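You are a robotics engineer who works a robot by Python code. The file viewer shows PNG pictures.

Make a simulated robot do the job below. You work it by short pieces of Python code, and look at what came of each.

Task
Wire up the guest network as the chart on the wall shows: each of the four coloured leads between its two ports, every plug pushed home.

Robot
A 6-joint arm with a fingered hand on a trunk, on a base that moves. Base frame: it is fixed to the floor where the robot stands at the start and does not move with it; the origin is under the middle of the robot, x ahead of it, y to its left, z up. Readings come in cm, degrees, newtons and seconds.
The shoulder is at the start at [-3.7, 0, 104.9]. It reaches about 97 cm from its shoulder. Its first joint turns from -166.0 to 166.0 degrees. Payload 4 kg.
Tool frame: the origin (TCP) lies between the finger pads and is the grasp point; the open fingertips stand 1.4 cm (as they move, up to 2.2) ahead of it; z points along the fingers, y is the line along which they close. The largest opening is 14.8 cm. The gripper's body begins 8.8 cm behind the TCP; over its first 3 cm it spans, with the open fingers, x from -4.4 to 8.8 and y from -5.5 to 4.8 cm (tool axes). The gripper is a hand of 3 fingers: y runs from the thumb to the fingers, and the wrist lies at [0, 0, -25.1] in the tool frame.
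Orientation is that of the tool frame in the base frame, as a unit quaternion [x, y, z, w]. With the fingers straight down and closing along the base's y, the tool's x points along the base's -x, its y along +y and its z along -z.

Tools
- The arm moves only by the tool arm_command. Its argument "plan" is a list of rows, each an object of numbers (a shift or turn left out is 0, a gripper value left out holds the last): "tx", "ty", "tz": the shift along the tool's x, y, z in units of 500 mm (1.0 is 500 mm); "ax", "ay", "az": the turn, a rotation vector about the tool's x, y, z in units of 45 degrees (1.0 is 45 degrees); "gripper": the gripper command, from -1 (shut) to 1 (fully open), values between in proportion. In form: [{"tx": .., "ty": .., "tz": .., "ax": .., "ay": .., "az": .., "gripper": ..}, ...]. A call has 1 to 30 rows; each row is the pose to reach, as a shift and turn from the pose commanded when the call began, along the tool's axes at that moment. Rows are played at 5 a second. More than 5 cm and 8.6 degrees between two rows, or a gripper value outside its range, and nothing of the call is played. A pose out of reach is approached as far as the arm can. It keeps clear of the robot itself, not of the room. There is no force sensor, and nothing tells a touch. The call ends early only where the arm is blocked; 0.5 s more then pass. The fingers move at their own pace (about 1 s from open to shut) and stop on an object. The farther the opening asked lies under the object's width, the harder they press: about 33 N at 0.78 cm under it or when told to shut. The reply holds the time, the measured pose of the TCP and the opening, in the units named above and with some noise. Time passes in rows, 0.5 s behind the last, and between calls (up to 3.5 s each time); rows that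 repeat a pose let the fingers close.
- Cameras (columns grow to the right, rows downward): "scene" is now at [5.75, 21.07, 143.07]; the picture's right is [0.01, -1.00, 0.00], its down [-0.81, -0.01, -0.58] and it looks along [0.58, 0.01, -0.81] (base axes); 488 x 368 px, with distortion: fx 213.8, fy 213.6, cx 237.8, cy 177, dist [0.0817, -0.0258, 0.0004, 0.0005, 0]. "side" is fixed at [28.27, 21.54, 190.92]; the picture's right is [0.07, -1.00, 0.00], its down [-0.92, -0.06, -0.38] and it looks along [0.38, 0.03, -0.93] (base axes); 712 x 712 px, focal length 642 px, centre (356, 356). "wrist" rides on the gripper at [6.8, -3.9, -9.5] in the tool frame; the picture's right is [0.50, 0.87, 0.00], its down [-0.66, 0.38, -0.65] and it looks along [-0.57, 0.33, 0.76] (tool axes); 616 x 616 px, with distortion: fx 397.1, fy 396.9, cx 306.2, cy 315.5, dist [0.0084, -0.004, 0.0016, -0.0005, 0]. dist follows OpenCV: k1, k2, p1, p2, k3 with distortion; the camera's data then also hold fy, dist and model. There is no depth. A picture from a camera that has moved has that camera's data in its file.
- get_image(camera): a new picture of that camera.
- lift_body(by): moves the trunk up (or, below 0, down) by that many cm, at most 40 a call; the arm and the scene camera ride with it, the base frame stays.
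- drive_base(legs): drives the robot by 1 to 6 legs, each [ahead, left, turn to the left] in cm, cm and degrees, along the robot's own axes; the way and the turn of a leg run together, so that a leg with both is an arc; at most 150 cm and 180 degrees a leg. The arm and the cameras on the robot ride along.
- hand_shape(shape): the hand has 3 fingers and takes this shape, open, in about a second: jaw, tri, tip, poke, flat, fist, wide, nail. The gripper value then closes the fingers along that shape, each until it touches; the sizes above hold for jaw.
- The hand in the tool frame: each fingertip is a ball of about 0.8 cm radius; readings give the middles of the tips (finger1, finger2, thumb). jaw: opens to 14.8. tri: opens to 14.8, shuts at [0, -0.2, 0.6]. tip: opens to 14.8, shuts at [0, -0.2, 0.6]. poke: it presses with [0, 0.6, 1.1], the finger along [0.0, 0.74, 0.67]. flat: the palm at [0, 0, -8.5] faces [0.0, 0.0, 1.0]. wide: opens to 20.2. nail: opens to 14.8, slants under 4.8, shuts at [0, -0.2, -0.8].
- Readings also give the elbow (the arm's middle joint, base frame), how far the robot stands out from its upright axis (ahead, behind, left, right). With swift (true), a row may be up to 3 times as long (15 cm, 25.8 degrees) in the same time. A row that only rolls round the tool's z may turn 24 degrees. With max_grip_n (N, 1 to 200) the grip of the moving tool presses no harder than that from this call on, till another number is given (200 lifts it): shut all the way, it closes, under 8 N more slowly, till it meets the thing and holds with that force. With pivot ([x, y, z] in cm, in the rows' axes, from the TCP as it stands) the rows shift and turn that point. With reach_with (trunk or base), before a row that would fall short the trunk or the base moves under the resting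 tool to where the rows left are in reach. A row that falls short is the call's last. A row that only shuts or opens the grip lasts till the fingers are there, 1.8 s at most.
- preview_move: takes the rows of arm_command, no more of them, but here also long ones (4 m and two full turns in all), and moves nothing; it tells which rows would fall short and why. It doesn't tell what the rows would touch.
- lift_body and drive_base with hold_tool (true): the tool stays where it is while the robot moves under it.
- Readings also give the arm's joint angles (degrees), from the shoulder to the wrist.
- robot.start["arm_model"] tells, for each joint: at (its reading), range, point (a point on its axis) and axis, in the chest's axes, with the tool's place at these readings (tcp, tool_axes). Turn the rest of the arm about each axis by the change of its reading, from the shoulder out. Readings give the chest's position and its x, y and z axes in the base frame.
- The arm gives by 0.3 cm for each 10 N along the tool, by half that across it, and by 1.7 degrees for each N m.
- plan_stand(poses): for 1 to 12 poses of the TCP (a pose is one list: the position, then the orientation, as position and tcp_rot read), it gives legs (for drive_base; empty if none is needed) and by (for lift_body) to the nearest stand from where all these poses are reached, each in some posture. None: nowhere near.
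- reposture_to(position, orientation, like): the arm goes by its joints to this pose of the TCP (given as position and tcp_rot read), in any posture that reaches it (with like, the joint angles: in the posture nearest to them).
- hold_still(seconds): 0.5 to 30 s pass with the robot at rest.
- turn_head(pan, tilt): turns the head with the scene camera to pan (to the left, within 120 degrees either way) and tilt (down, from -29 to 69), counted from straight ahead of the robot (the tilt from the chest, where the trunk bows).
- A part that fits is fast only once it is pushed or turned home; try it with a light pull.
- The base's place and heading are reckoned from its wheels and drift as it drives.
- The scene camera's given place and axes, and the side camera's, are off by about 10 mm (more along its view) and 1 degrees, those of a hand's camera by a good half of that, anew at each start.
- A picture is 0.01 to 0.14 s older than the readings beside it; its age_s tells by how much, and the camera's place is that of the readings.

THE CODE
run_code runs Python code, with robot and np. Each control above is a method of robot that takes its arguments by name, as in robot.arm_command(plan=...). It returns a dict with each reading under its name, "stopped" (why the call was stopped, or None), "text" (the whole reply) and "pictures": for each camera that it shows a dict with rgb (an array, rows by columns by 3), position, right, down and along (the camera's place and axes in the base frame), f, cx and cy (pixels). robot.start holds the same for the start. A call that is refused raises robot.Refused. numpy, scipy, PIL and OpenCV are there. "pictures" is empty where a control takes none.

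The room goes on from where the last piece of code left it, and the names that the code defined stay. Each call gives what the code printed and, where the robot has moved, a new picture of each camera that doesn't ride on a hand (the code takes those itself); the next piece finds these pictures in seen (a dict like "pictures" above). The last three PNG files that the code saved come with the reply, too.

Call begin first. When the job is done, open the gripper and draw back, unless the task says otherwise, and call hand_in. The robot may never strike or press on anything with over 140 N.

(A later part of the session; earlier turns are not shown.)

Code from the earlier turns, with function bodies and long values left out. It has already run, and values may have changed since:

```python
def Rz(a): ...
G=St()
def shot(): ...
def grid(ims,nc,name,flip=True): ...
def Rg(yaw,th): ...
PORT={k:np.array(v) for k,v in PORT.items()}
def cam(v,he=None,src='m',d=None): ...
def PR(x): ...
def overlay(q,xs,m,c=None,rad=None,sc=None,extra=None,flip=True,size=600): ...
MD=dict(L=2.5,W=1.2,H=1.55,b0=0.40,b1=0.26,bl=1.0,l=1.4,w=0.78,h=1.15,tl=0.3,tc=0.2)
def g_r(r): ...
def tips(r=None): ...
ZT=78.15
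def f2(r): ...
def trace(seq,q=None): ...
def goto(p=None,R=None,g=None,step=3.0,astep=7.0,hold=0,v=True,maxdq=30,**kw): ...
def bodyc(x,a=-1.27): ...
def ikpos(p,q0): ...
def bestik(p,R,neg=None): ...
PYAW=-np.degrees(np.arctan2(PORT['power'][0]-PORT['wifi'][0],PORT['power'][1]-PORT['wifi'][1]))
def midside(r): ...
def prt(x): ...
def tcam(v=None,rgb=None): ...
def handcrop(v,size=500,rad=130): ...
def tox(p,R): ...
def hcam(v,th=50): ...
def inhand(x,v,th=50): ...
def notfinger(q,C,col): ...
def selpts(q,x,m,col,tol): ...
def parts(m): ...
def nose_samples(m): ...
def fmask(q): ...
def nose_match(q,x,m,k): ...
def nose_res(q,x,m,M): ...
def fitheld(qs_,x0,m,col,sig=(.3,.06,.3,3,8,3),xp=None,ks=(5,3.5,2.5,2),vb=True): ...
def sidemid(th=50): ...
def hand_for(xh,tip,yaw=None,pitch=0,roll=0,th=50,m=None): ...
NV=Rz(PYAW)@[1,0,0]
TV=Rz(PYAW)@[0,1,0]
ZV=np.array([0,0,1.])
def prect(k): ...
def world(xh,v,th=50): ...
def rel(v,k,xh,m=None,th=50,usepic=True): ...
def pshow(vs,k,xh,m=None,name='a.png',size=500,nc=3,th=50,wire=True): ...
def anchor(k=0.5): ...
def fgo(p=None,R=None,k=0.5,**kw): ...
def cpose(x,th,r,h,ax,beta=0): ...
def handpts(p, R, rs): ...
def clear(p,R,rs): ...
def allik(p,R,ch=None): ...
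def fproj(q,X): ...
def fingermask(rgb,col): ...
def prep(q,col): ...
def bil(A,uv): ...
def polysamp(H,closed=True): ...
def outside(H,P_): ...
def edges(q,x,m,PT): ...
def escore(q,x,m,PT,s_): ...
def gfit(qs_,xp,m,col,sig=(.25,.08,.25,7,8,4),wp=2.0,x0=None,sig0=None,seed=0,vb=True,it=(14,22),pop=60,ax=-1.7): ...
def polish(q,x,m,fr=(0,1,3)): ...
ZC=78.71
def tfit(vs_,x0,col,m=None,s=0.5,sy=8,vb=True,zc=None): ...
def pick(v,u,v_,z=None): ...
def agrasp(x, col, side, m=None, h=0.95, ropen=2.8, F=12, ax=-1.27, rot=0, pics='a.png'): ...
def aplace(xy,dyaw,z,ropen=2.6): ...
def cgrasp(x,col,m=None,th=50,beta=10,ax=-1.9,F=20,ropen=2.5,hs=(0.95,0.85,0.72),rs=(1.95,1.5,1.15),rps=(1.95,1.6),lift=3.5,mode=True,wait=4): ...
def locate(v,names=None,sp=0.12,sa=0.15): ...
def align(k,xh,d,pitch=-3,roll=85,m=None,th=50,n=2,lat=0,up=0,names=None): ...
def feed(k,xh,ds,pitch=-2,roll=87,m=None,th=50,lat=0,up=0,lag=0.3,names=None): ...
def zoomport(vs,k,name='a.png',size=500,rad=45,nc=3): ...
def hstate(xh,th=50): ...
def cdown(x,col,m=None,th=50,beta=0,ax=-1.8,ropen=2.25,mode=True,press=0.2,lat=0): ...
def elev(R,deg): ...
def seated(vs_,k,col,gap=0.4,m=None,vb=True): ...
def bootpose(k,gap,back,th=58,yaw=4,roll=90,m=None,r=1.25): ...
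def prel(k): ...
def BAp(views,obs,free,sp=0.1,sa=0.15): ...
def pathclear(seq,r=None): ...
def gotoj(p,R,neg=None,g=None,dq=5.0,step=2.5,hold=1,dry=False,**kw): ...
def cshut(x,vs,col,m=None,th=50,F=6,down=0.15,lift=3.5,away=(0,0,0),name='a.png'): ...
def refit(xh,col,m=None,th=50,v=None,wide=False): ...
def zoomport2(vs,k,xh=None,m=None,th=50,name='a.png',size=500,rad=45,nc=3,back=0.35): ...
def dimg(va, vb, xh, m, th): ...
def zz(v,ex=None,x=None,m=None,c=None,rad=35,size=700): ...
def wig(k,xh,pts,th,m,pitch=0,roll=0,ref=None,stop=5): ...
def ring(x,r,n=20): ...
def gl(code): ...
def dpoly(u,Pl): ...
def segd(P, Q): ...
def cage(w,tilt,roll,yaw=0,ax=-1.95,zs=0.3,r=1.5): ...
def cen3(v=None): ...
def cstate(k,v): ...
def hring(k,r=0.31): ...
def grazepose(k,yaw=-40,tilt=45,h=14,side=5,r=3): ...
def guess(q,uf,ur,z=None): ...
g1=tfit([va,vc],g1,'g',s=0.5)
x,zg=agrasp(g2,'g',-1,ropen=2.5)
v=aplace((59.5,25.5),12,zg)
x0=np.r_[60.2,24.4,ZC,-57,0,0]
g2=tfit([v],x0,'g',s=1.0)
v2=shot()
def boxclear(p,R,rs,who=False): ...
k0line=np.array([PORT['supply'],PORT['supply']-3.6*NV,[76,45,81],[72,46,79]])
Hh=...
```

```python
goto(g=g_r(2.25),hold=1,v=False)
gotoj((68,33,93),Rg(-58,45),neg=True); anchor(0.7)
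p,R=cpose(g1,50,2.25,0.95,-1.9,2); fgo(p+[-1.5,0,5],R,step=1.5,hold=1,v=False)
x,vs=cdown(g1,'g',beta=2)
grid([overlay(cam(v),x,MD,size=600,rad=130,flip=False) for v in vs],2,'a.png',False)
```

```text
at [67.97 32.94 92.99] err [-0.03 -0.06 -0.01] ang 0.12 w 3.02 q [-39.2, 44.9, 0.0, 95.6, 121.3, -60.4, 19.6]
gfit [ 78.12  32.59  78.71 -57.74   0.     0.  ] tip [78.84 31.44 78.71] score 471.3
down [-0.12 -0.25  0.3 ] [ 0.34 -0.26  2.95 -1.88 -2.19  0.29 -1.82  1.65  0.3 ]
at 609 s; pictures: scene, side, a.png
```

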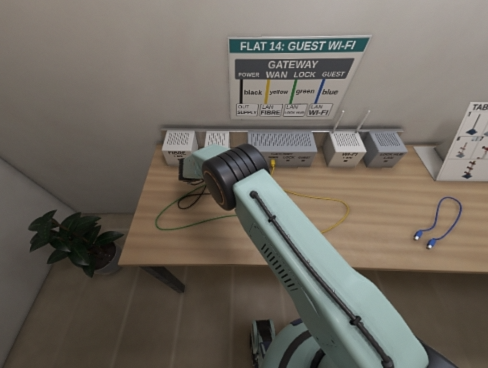

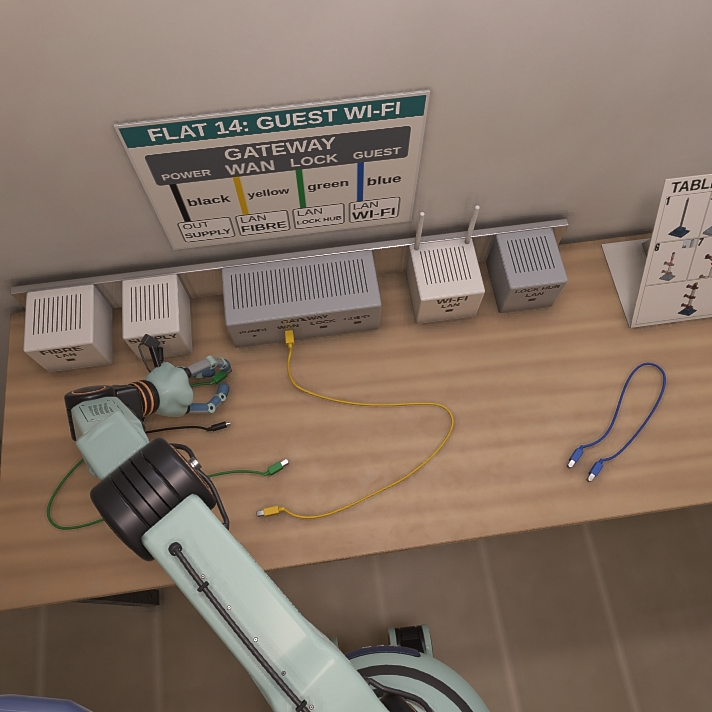

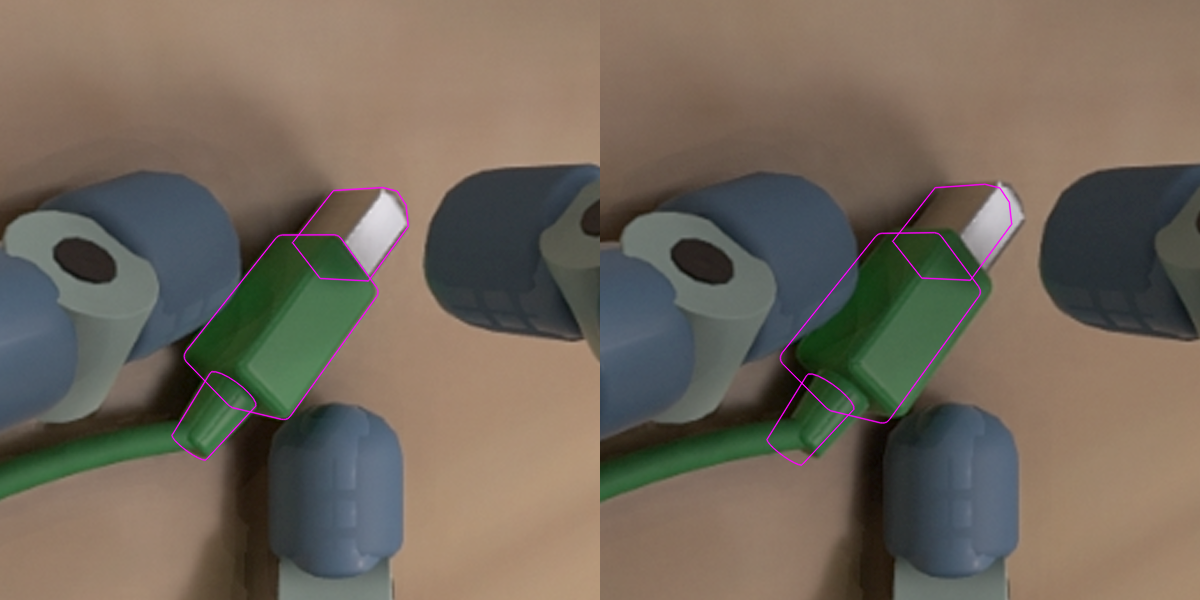

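```python
x=tfit([vs[-1]],x,'g',s=0.3); print(((tips()-x[:3])@PR(x)).ravel())
xh=cshut(x,vs[-1:],'g',away=(-2,0,0))
```

```text
gfit [ 78.11  32.32  78.71 -57.61   0.     0.  ] tip [78.84 31.18 78.71] score 426.9
[ 0.11 -0.11  2.95 -2.11 -2.04  0.29 -2.04  1.8   0.3 ]
shut 1.4 [ 0.   -0.19 -0.04] [-1.01 -0.2   1.54 -1.82 -1.6   0.31 -1.71  1.03  0.31]
gfit [ 1.77 -0.09 -1.    0.14 -2.14  0.16] tip [ 3.12 -0.09 -1.05] score 263.6
1.24 [-1.05  0.1   1.49 -1.72 -1.19  0.02 -1.8   1.24  0.  ]
at 613 s; pictures: scene, side, a.png
```

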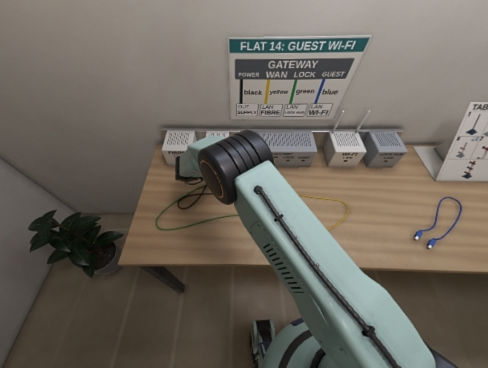

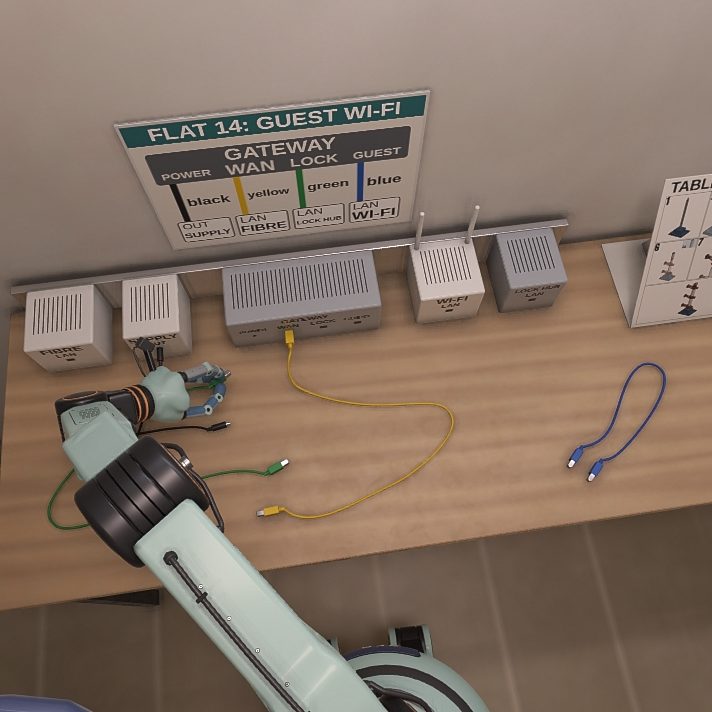

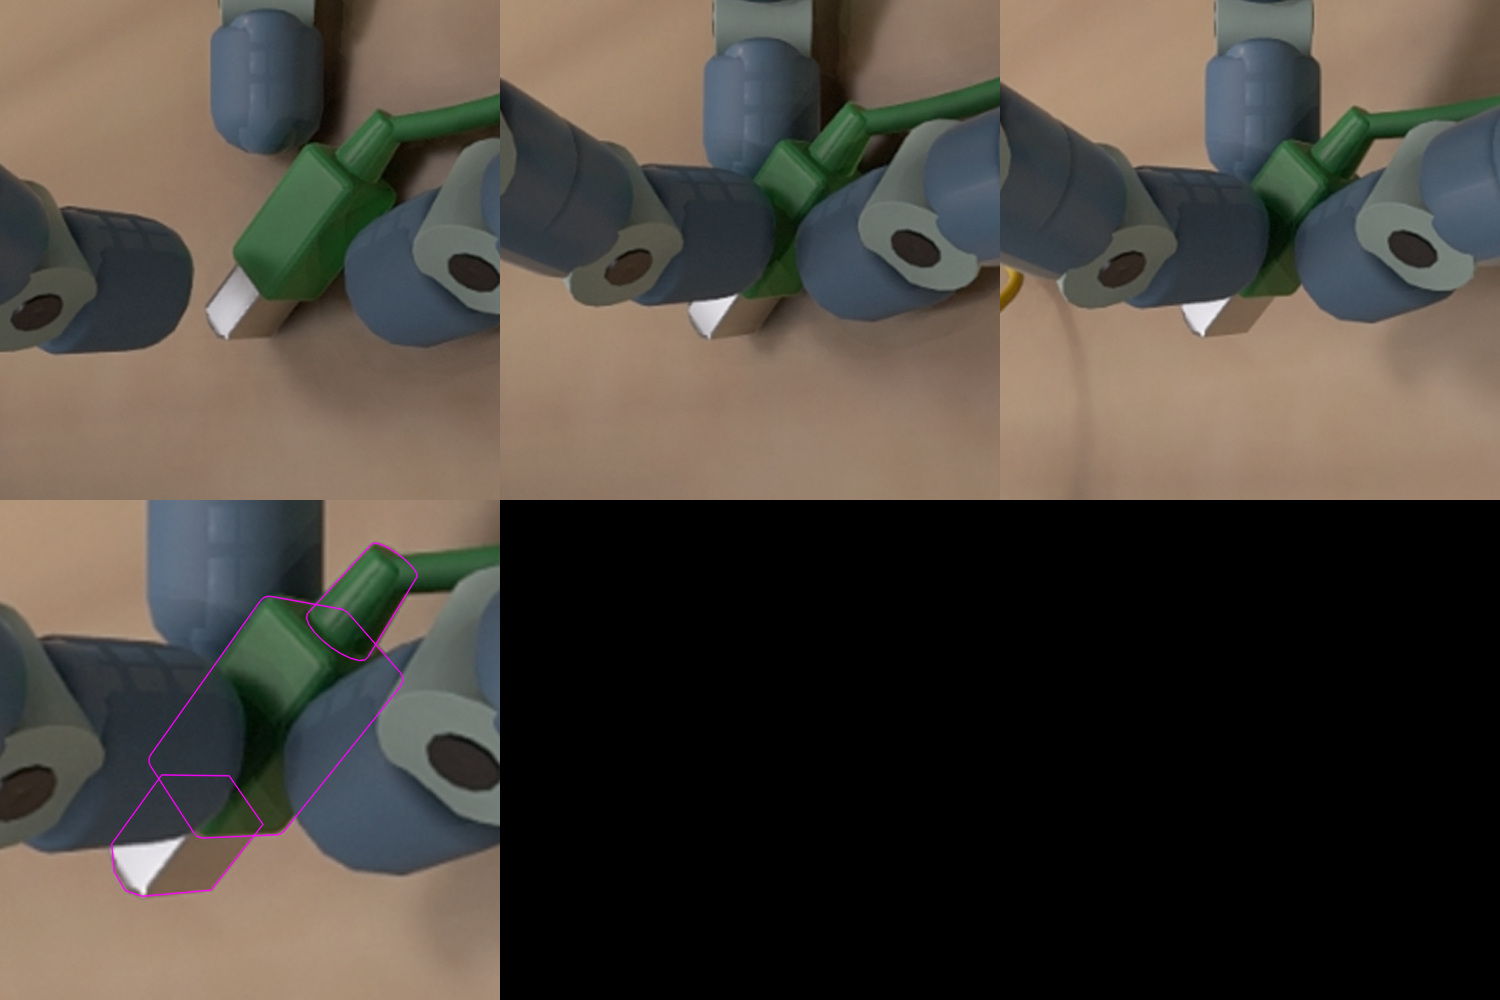

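```python
fgo((72,28,86.5),step=1.5,v=False)
fgo((71,9,87),Rg(-30,50),step=1.5,astep=4,v=False); v1=shot()
p,R=hand_for(xh,PORT['lock']-7*NV+[0,0,3.5],pitch=-2.5,roll=89); print(p,boxclear(p,R,[1.4]*3))
fgo(p,R,step=1.5,astep=4,hold=2)
xh,v2=refit(xh,'g',wide=True); print(hstate(xh))
grid([v1['rgb'],v2['rgb'],overlay(hcam(v2),xh,MD,size=616,rad=85,flip=False)],3,'a.png',False)
```

```text
[72.52 12.31 86.55] (np.float64(7.94), 0, np.float64(3.37), 6)
at [72.4  12.4  86.62] err [-0.13  0.09  0.07] ang 0.44 w 1.14 q [23.5, 67.8, 0.0, 109.1, -60.7, -90.1, 149.8]
gfit [ 1.78 -0.08 -0.86 -1.92 -1.36  2.06] tip [ 3.13 -0.13 -0.89] score 222.9
[-0.89  0.07  1.3  -1.75 -1.32 -0.14 -1.71  1.19 -0.09]
at 623 s; pictures: scene, side, a.png
```

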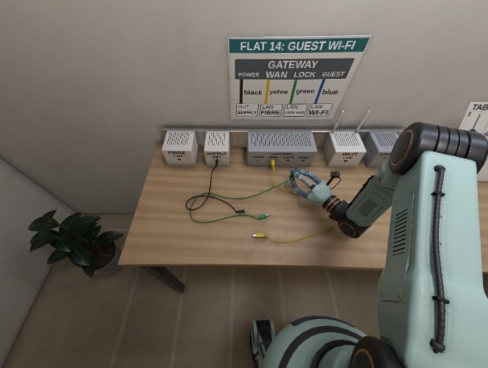

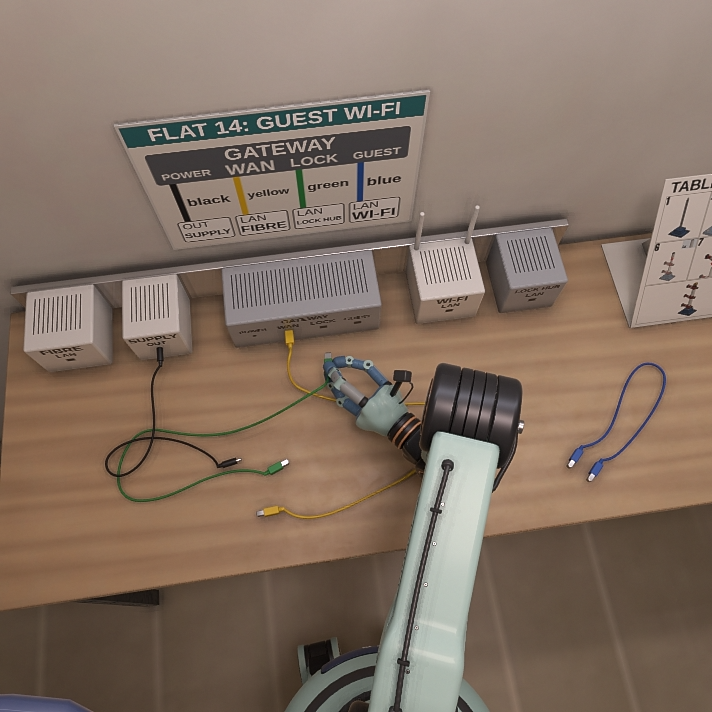

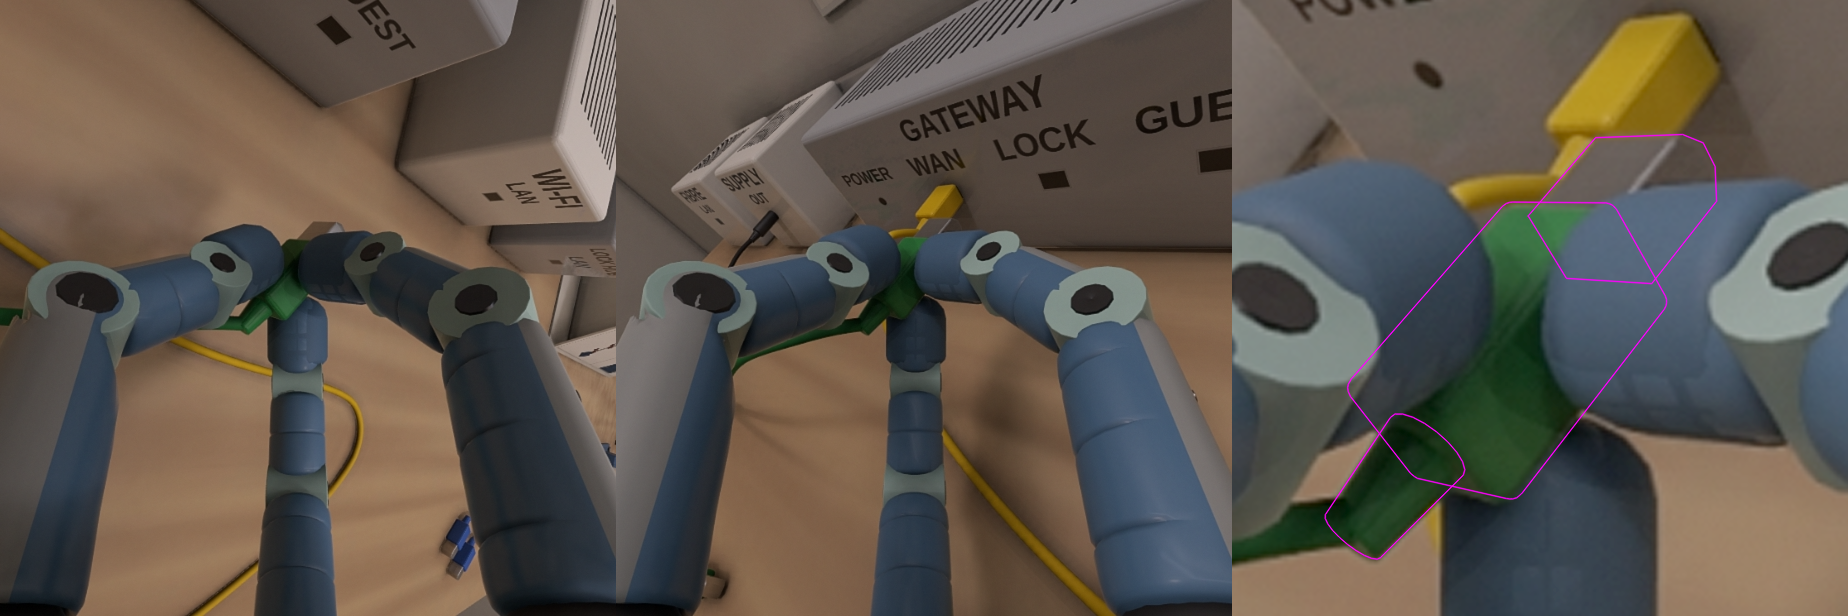

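```python
for sd in range(3):
    print(gfit([hcam(v2)],xh,MD,'g',sig=(.25,.1,.25,5,8,8),sig0=(.1,.05,.1,2,3,4),seed=sd,vb=False))
for pitch in (-1.5,-3,-5):
    for roll in (86,89):
        p,R=hand_for(xh,PORT['lock'],pitch=pitch,roll=roll); Hh=handpts(p,R,[1.35]*3); z_=Hh[:,2]-Hh[:,3]-ZT
        print(pitch,roll,'elev %.1f'%np.degrees(np.arcsin(-R[2,2])),boxclear(p,R,[1.35]*3),np.round([z_[6],z_[12:48:3].min(),z_[14:48:3].min()],2),Hh[6])
```

```text
[ 1.76 -0.07 -0.83 -2.08 -1.63  2.34]
[ 1.76 -0.07 -0.83 -2.08 -1.63  2.34]
[ 1.76 -0.07 -0.83 -2.08 -1.64  2.33]
-1.5 86 elev 3.5 (np.float64(0.96), 0, np.float64(-0.32), 6) [-0.32  0.71  0.4 ] [75.01 11.35 78.93  1.1 ]
-1.5 89 elev 1.6 (np.float64(0.96), 0, np.float64(-0.49), 26) [-0.41  0.3  -0.49] [75.01 11.57 78.84  1.1 ]
-3 86 elev 4.7 (np.float64(0.95), 0, np.float64(-0.12), 6) [-0.12  1.01  0.99] [74.91 11.36 79.13  1.1 ]
-3 89 elev 2.8 (np.float64(0.96), 0, np.float64(-0.21), 6) [-0.21  0.6   0.11] [74.91 11.57 79.04  1.1 ]
-5 86 elev 6.2 (np.float64(0.94), 0, np.float64(0.16), 6) [0.16 1.41 1.78] [74.79 11.36 79.41  1.1 ]
-5 89 elev 4.3 (np.float64(0.95), 0, np.float64(0.07), 6) [0.07 1.   0.9 ] [74.78 11.57 79.32  1.1 ]
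at 623 s; pictures: none, as the robot has not moved
```

```python
xh=np.array([1.77,-0.07,-0.84,-2.0,-1.6,1.5])
p,R=hand_for(xh,PORT['lock']-3*NV+[0,0,1.2],pitch=-4.5,roll=88); fgo(p,R,step=0.8,hold=1,v=False)
va=align('lock',xh,-1.3,pitch=-4.5,roll=88,up=0.4,n=1)
xh,v2=refit(xh,'g'); print(hstate(xh))
vb=align('lock',xh,-1.2,pitch=-4.5,roll=88,n=2)
def prect2(k): return np.array([PORT[k]+a_*0.66*TV+b_*0.465*ZV for a_,b_ in((1,1),(1,-1),(-1,-1),(-1,1))])
grid([zz(vb,ex,world(xh,vb),m_,c=PORT['lock']-1.3*NV,size=700,rad=70) for ex,m_ in ((None,None),([prect2('lock')],MD))],2,'a.png',False)
```

```text
rel [-1.09  0.03  0.63] [ 0.07 -4.16 88.29] ['guest', 'lock', 'power'] [ 0.05 -0.01 -0.  ] meas-cmd [0.16 0.03 0.21]
gfit [ 1.75 -0.03 -0.75 -2.36 -1.79  2.28] tip [ 3.1  -0.08 -0.79] score 122.6
[-0.87  0.01  1.2  -1.7  -1.39 -0.25 -1.69  1.12 -0.21]
rel [-1.23 -0.1  -0.06] [-0.33 -4.56 88.03] ['guest', 'lock', 'power'] [ 0.13 -0.06 -0.07] meas-cmd [-0.16 -0.03  0.01]
rel [-1.13  0.05  0.03] [ 0.24 -4.49 88.06] ['guest', 'lock', 'power'] [-0.11 -0.08 -0.03] meas-cmd [0.18 0.11 0.06]
at 627 s; pictures: scene, side, a.png
```

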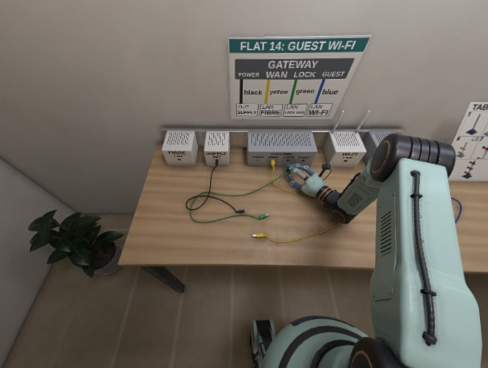

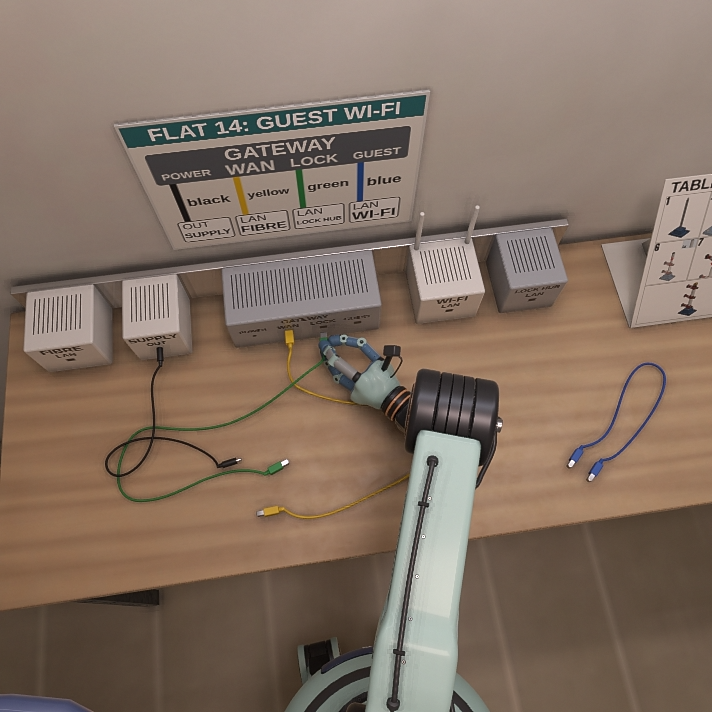

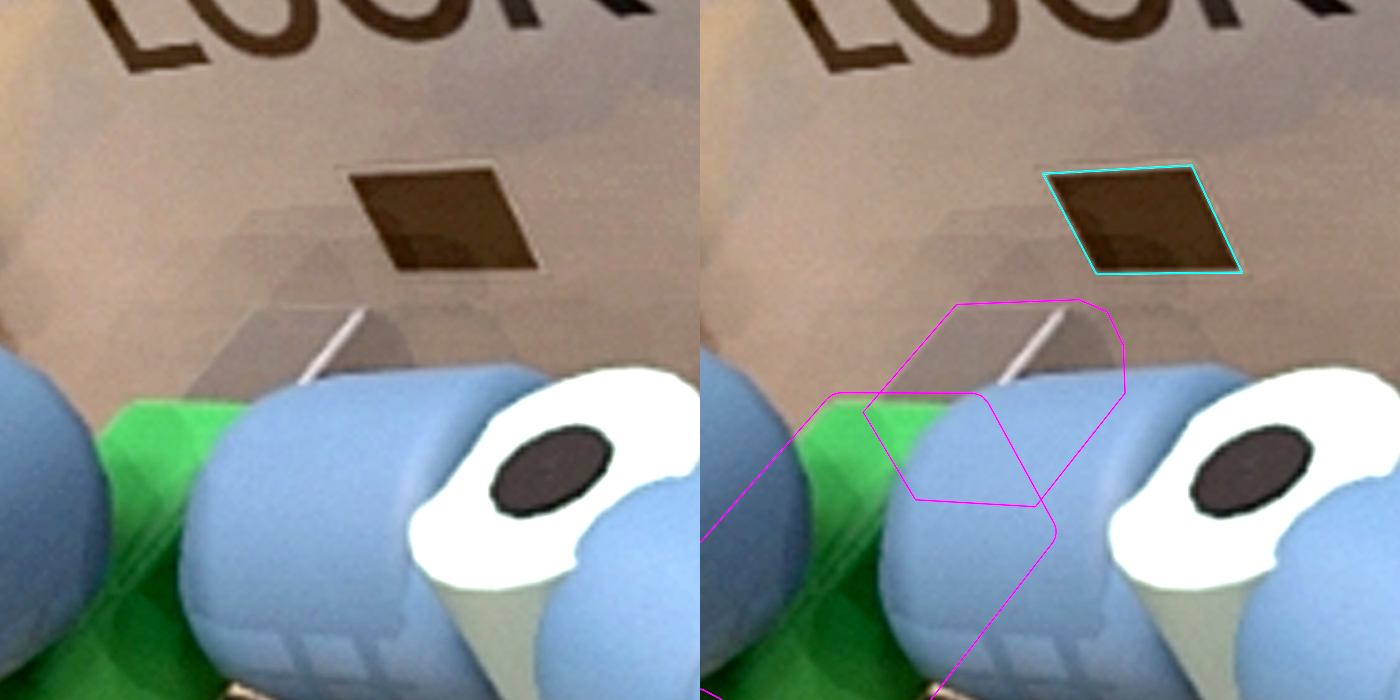

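```python
def refit2(xh,col,m=None,th=50,vs=None,vb=True):
    # the two side fingertips touch the body, which fixes its sideways place
    m=m or MD; vs=vs or [shot()]; T_=hstate(xh,th).reshape(3,3); x0=xh.copy(); x0[:3]+=PR(xh)@[0,(T_[1,1]+T_[2,1])/2,0]
    k=np.array([1,1,1,1,1,0 if m.get('round') else 1])
    return gfit([hcam(v,th) for v in vs],x0,m,col,sig=k*(.25,.02,.25,4,8,4),sig0=k*(.08,.02,.1,1.5,3,1.5),it=(6,14),vb=vb)
print(hstate(xh)); xh=refit2(xh,'g',vs=[vb,shot()]); print(hstate(xh))
vs=feed('lock',xh,[-0.5,-0.1],pitch=-4.5,roll=88.5)
grid([zz(q,None,c=PORT['lock']-0.4*NV,size=600,rad=45) for q in vs],2,'a.png',False)
```

```text
[-0.87  0.01  1.2  -1.7  -1.39 -0.25 -1.69  1.12 -0.21]
gfit [ 1.82 -0.09 -0.88 -0.46  0.87  3.41] tip [ 3.17 -0.1  -0.86] score 107.3
[-0.89  0.14  1.36 -1.83 -1.26 -0.02 -1.73  1.25 -0.04]
-0.5 [-0.54  0.03  0.01] [-0.17 -4.69 88.01] ['guest', 'lock', 'power'] w 1.14
-0.1 [-0.15  0.04 -0.02] [-0.08 -4.57 88.09] ['guest', 'power'] w 1.14
at 629 s; pictures: scene, side, a.png
```

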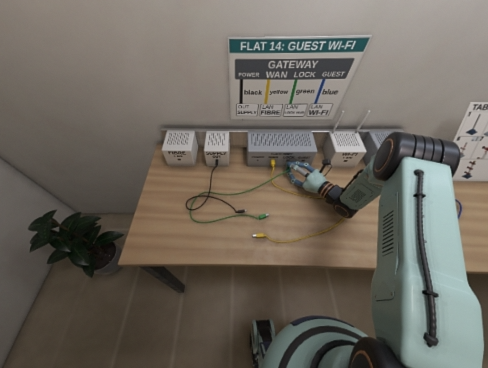

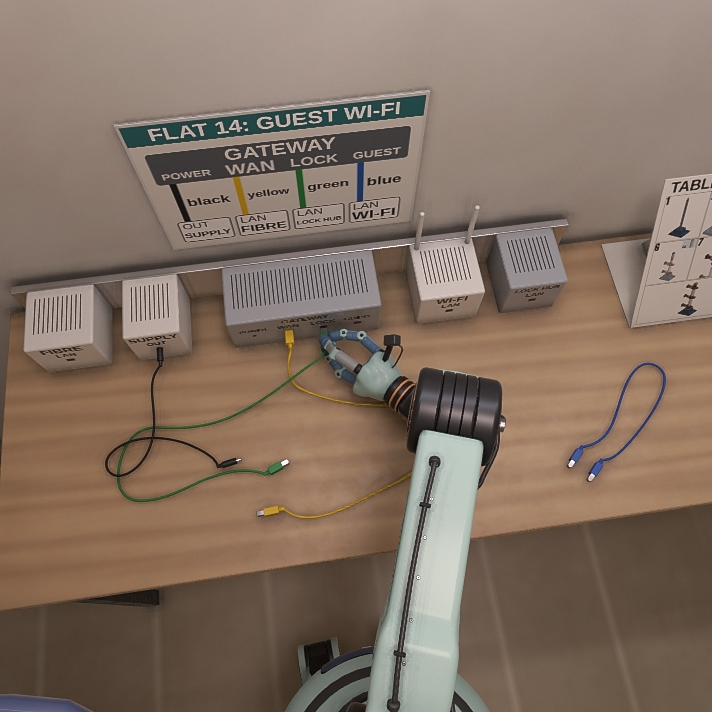

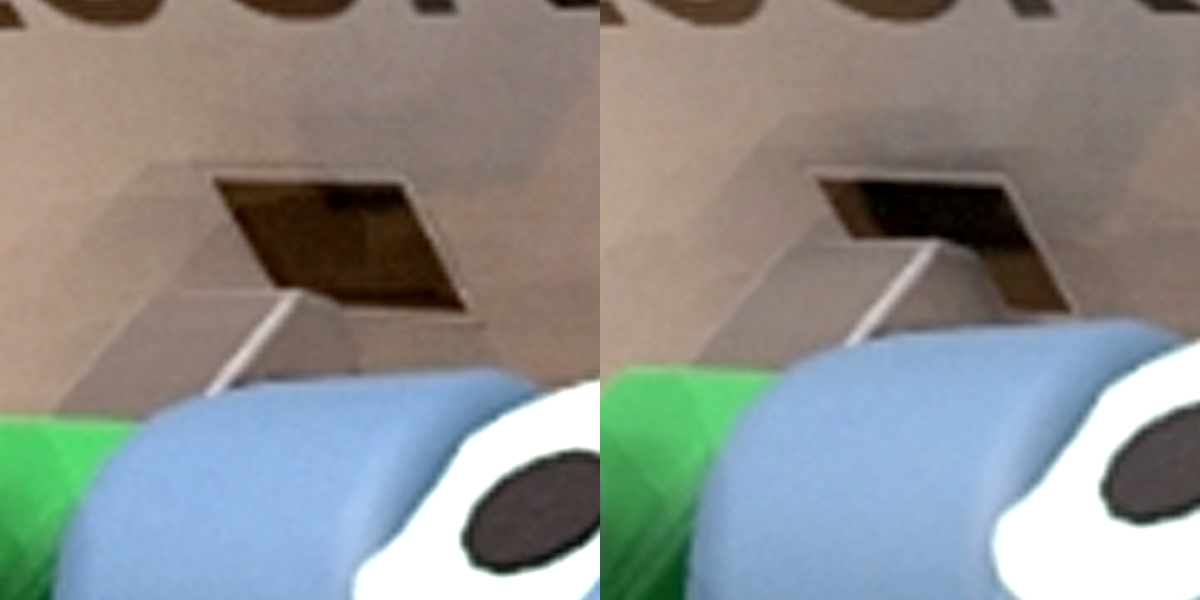

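```python
def feed2(k,xh,ds,pitch,roll,m=None,th=50,lat=0,up=0,ref=None,stop=4):
    m=m or MD; out=[]
    for d in ds:
        p,R=hand_for(xh,PORT[k]+d*NV+lat*TV+up*ZV,pitch=pitch,roll=roll,m=m,th=th)
        r=goto(p,R,step=0.2,hold=1,v=False); v=locate(shot()); out.append(v); a_=rel(v,k,xh,m,th,usepic=False); s=dimg(ref,v,xh,m,th)
        print(d,a_[0],a_[1],len(v['ob']),'w',r['grip_width'],s)
        if abs(s[0]).max()>=stop or s[1]<0.8: print('slip'); break
    return out
print(boxclear(*hand_for(xh,PORT['lock'],pitch=-4,roll=90),[1.35]*3))
v0=vs[-1]; vs=feed2('lock',xh,[0.05,0.2,0.35,0.5,0.7],-4,90,lat=-0.05,ref=v0)
grid([zz(q,None,c=PORT['lock']-0.4*NV,size=500,rad=45) for q in vs],3,'a.png',False)
```

```text
(np.float64(0.93), 0, np.float64(0.13), 6)
0.05 [-0.01 -0.08 -0.  ] [ 0.15 -4.16 89.56] 1 w 1.14 (array([0, 0]), 1.0)
0.2 [ 0.18 -0.01 -0.09] [ 0.14 -4.1  89.72] 2 w 1.14 (array([0, 0]), 1.0)
0.35 [ 0.29 -0.02 -0.05] [ 0.04 -4.07 89.62] 2 w 1.14 (array([0, 1]), 0.99)
0.5 [ 0.42 -0.03 -0.05] [ 0.09 -4.12 89.65] 2 w 1.18 (array([-2,  1]), 0.99)
0.7 [ 0.56 -0.05 -0.15] [ 0.08 -4.1  89.71] 2 w 1.22 (array([-4,  1]), 0.98)
slip
at 633 s; pictures: scene, side, a.png
```

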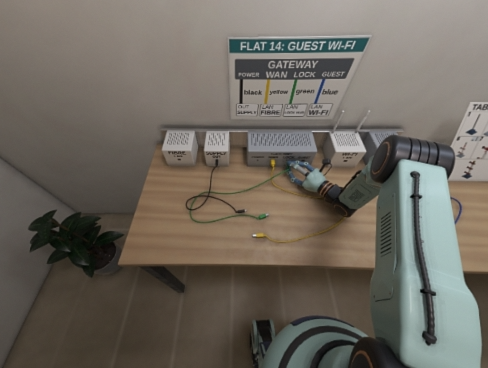

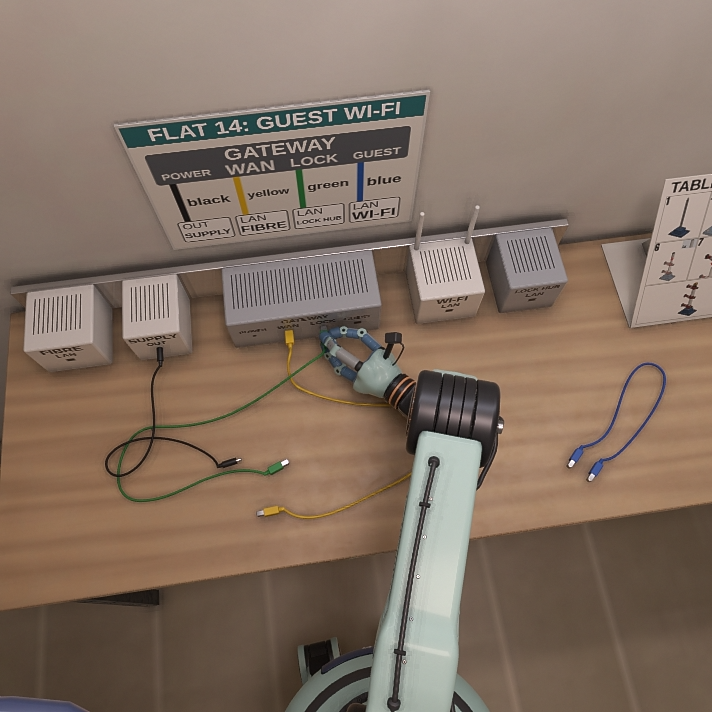

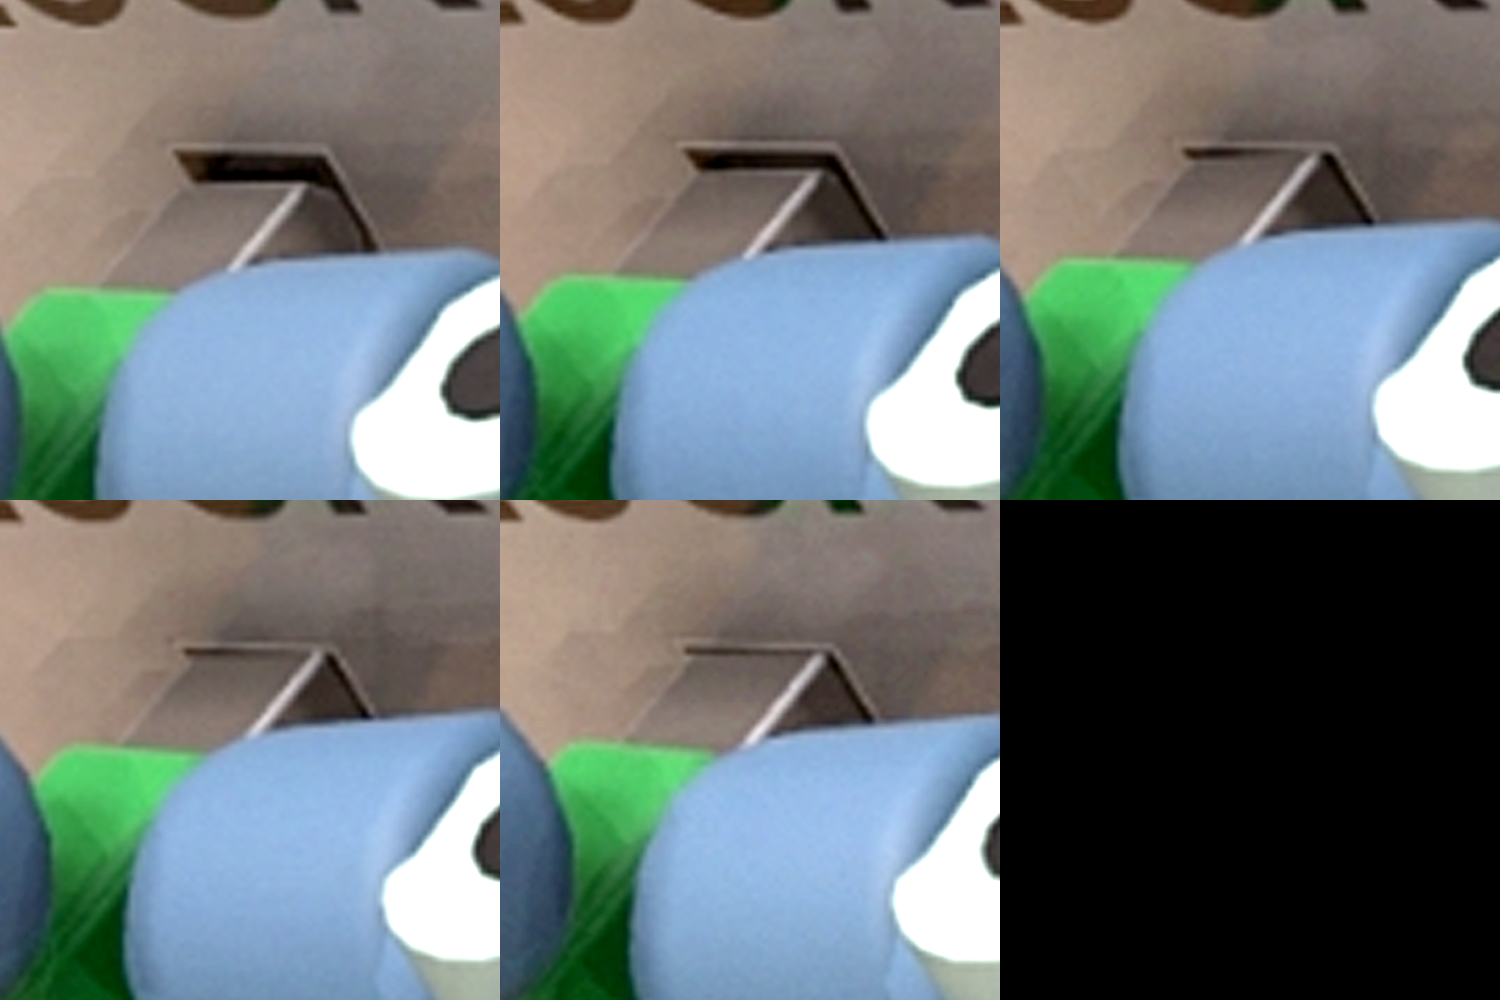

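```python
def push2(k,xh,pts,roll,m=None,th=50,ref=None,stop=9,**kw):
    m=m or MD; out=[]
    for d,la,up,pitch in pts:
        p,R=hand_for(xh,PORT[k]+d*NV+la*TV+up*ZV,pitch=pitch,roll=roll,m=m,th=th)
        r=goto(p,R,step=0.2,hold=1,v=False,**kw); v=locate(shot()); out.append(v); a_=rel(v,k,xh,m,th,usepic=False); s=dimg(ref,v,xh,m,th)
        print((d,la,up,pitch),a_[0],a_[1],len(v['ob']),'w',r['grip_width'],s)
        if abs(s[0]).max()>=stop or s[1]<0.7: print('slip'); break
    return out
vs=push2('lock',xh,[(0.7,-0.05,-0.08,-2.5),(0.85,-0.05,-0.08,-2.5),(1.0,0.02,-0.05,-2),(1.15,-0.05,-0.05,-2)],90,ref=v0,max_grip_n=12)
grid([zz(q,None,c=PORT['lock']-0.4*NV,size=500,rad=45) for q in vs],4,'a.png',False)
```

```text
(0.7, -0.05, -0.08, -2.5) [ 0.63 -0.11 -0.17] [-0.04 -2.59 89.75] 2 w 1.29 (array([-3,  3]), 0.98)
(0.85, -0.05, -0.08, -2.5) [ 0.65 -0.14 -0.15] [-0.08 -2.63 89.79] 2 w 1.3 (array([-3,  3]), 0.98)
(1.0, 0.02, -0.05, -2) [ 0.7  -0.15 -0.1 ] [-0.2  -2.18 89.9 ] 2 w 1.3 (array([-3,  4]), 0.97)
(1.15, -0.05, -0.05, -2) [ 1.03 -0.07 -0.12] [ 0.04 -2.11 89.88] 1 w 1.31 (array([-3,  4]), 0.97)
at 635 s; pictures: scene, side, a.png
```

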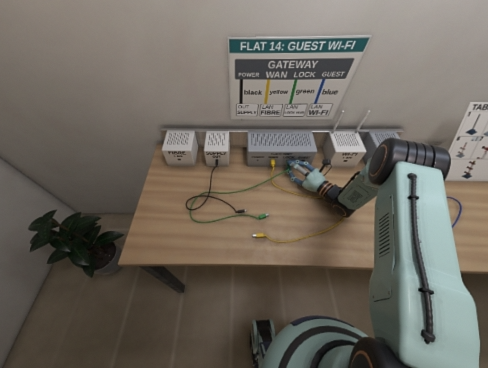

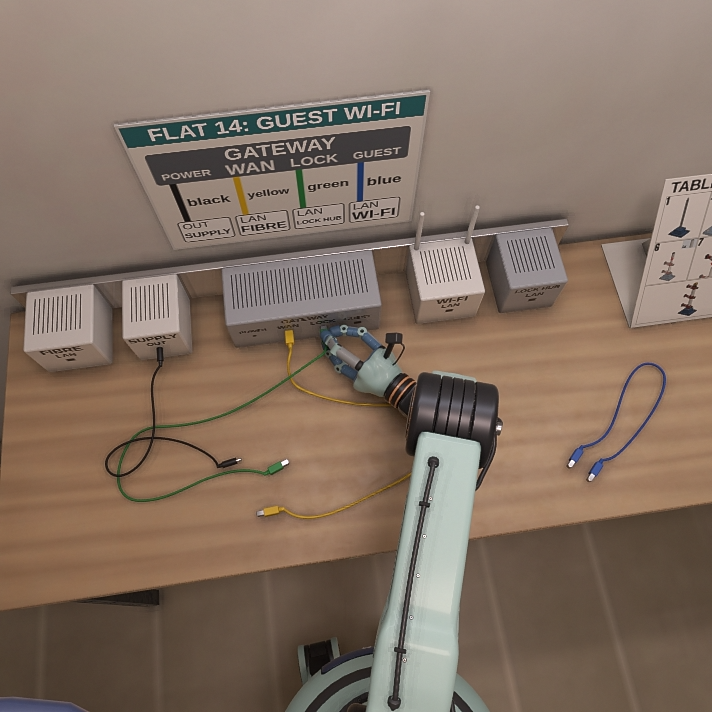

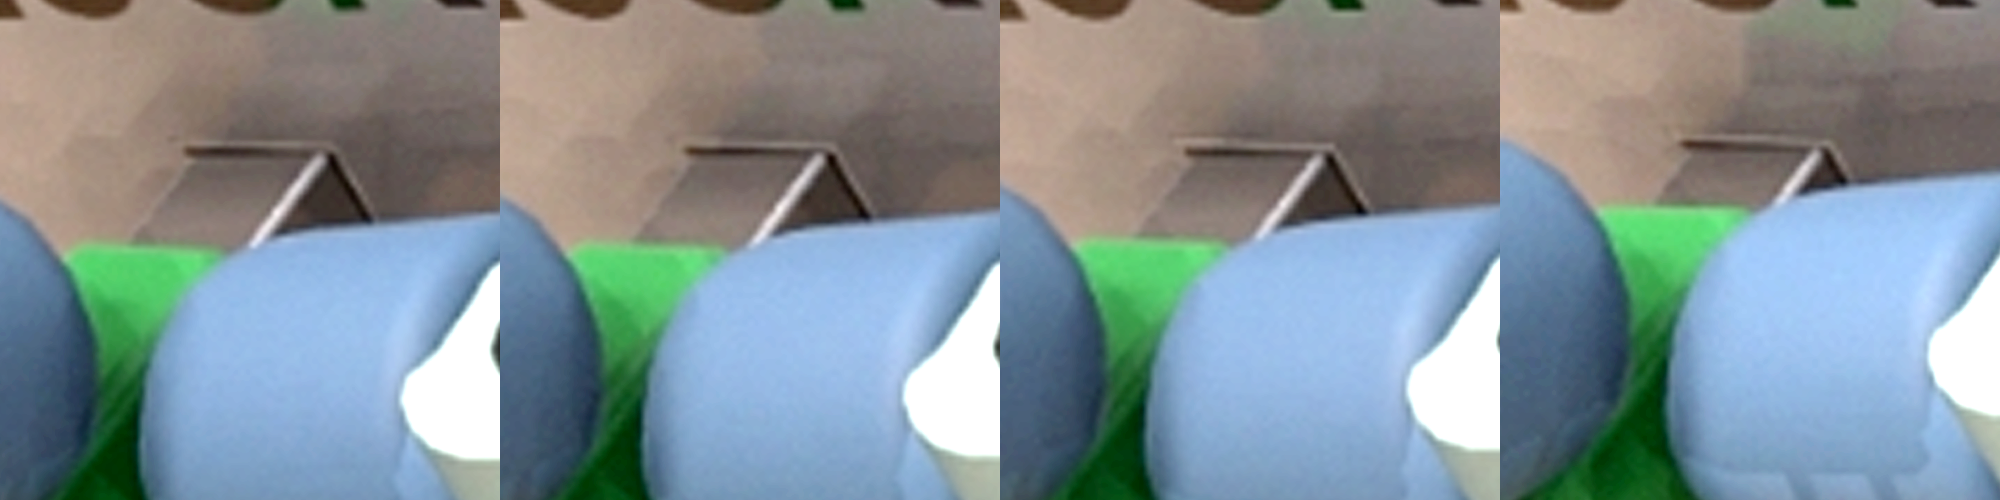

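```python
vs=push2('lock',xh,[(1.3,-0.05,-0.08,-2),(1.4,-0.03,-0.05,-2),(1.1,-0.06,-0.08,-2)],90,ref=v0)
goto(hold=2,max_grip_n=2,v=False)
goto(G.p+[0,0,0.05],elev(G.R,2),g=g_r(1.75),hold=3,v=False); v1=locate(shot())
goto(G.p-0.9*NV,elev(G.R,3),step=0.3,v=False); goto(g=g_r(2.1),hold=2,v=False); v2=locate(shot()); print(boxclear(G.p,G.R,[2.1]*3))
xs_,gap,mm=seated([v2],'lock','g',0.45)
grid([zz(q,None,c=PORT['lock']-1.2*NV,size=500,rad=80) for q in (vs[1],v1)]+[zz(v2,None,xs_,mm,c=PORT['lock']-1.2*NV,size=500,rad=80)],3,'a.png',False)
```

```text
(1.3, -0.05, -0.08, -2) [ 1.07 -0.18 -0.17] [ 0.02 -2.14 89.96] 1 w 1.31 (array([-4,  5]), 0.97)
(1.4, -0.03, -0.05, -2) [ 1.1  -0.17 -0.15] [ 0.03 -2.16 89.96] 1 w 1.31 (array([-4,  5]), 0.97)
(1.1, -0.06, -0.08, -2) [ 1.05 -0.16 -0.14] [-0.07 -2.16 89.93] 1 w 1.29 (array([-3,  4]), 0.98)
(np.float64(0.25), 0, np.float64(-0.25), 6)
lock gap 0.54 off [0.04 0.08] ang [-2.68  1.87 88.39]
at 640 s; pictures: scene, side, a.png
```

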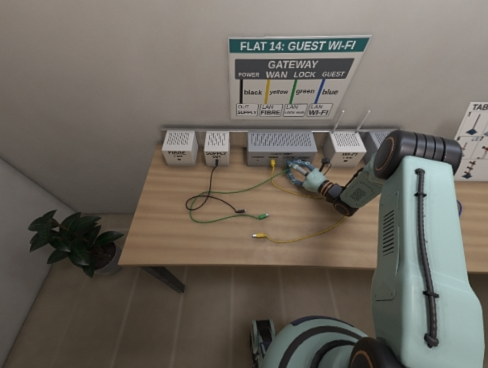

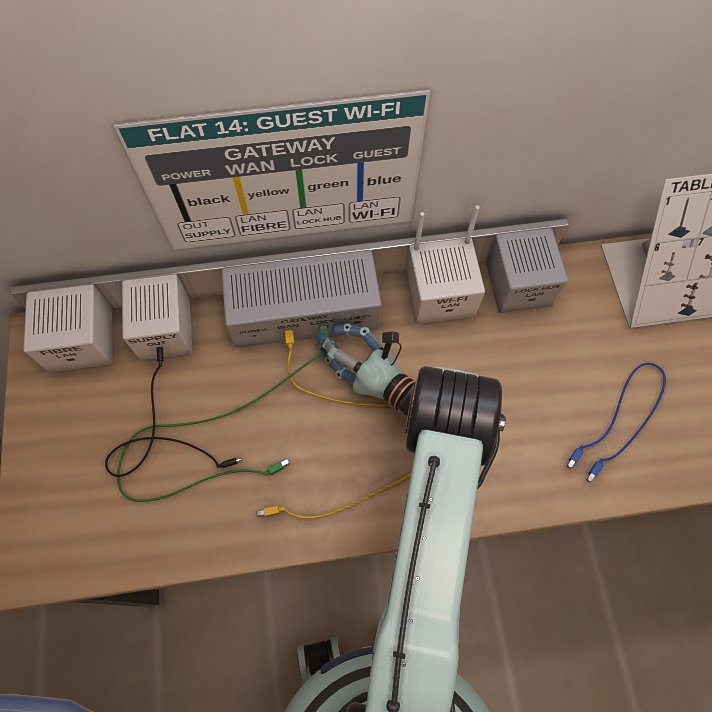

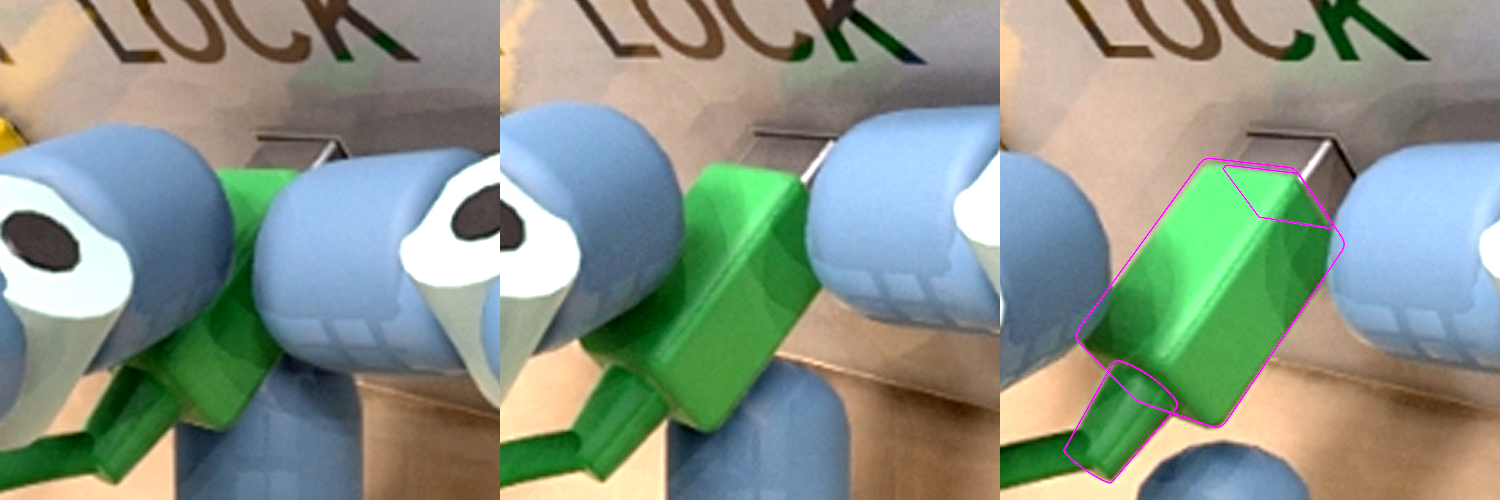

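```python
def bootpush(k,gap,col,ds=(0.4,0.8,1.1,1.4,1.7,1.9),yaw=6,m=None,roll=90,th=58,close=True):
    m=m or MD
    p,R=bootpose(k,gap,0.95,yaw=yaw,m=m,roll=roll,th=th); p=p+[0,0,0.12]
    if close:
        print(boxclear(p,R,[1.2]*3),boxclear(p,R,[2.1]*3))
        goto(p,R,step=0.4,astep=3,hold=1,v=False); v=locate(shot()); e=v['pt']-G.p; print('off',e,v['ob']); G.p=G.p+0.7*e
        goto(p,R,hold=1,v=False); va=shot()
        r=goto(g=g_r(0.9),hold=4,max_grip_n=6,v=False); print('w',r['grip_width']); out=[va,shot()]
    else: out=[]
    for d in ds:
        r=goto(p+d*NV,step=0.2,hold=1,v=False); v=locate(shot()); out.append(v); e=Rz(PYAW).T@(v['pt']-p); print(d,e,'lag %.2f'%(d-e[0]),'w',r['grip_width'],len(v['ob']))
        if d-e[0]>0.95: break
    return p,out
pb,vs=bootpush('lock',gap,'g')
grid([zz(q,None,c=PORT['lock']-1.6*NV,size=450,rad=90) for q in vs],4,'a.png',False)
```

```text
(np.float64(2.15), 0, np.float64(0.2), 6) (np.float64(1.67), 0, np.float64(-0.36), 6)
off [-0.18 -0.09  0.02] ['guest']
w 0.0
0.4 [ 0.09 -0.07 -0.01] lag 0.31 w 0.0 1
0.8 [ 0.34 -0.06 -0.  ] lag 0.46 w 0.07 2
1.1 [ 0.4  -0.14  0.02] lag 0.70 w 0.08 1
1.4 [ 0.78 -0.15  0.02] lag 0.62 w 0.08 2
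1.7 [ 0.78 -0.21  0.03] lag 0.92 w 0.1 2
STOPPED/SHORT [-1.24 -0.22  0.03] 0.5813059377764047 t: 649.1
position: [74.85, 28.5, 82.97]
tcp_rot: [0.728, -0.124, 0.402, -0.542]
grip_width: 0.11
shape: jaw
fingertips: [[0.33, 0.19, 0.47], [-0.79, 0.47, 0.51], [0.04, -0.64, 0.48]]
joint angles: [18.6, 72.7, 0.0, 97.3, -50.8, -83.2, 157.8]
elbow: [50.55, 13.07, 119.06]
joints allow a turn about the tool's z of: [10.0, -330.0]
trunk travel left (down, up): [-30.0, 1.7]
robot x, y, heading: [14.99, 17.69, 11.9]
stands out: [62.5, 26.0, 33.3, 26.0]
chest position: [10.13, 16.65, 115.62]
chest axes: [[0.9739, 0.2056, -0.0966], [-0.2065, 0.9784, 0.0004], [0.0946, 0.0196, 0.9953]]
head pan, tilt: [0.5, 54.5]
Traceback (most recent call last):
  File "code123", line 15, in <module>
    pb,vs=bootpush('lock',gap,'g')
          ~~~~~~~~^^^^^^^^^^^^^^^^
  File "code123", line 12, in bootpush
    r=goto(p+d*NV,step=0.2,hold=1,v=False); v=locate(shot()); out.append(v); e=Rz(PYAW).T@(v['pt']-p); print(d,e,'lag %.2f'%(d-e[0]),'w',r['grip_width'],len(v['ob']))
  File "code23", line 28, in goto
    r=play(seq,**kw); pm,Rm=pose(r)
  File "code23", line 11, in play
    print('STOPPED/SHORT',pm-G.p,ang(Rm,G.R),r['text']); sync(); raise RuntimeError('stopped')
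                                                                 ^^^^^^^^^^^^^^^^^^^^^^^^^^^^^
RuntimeError: stopped
at 651 s; pictures: scene, side
```

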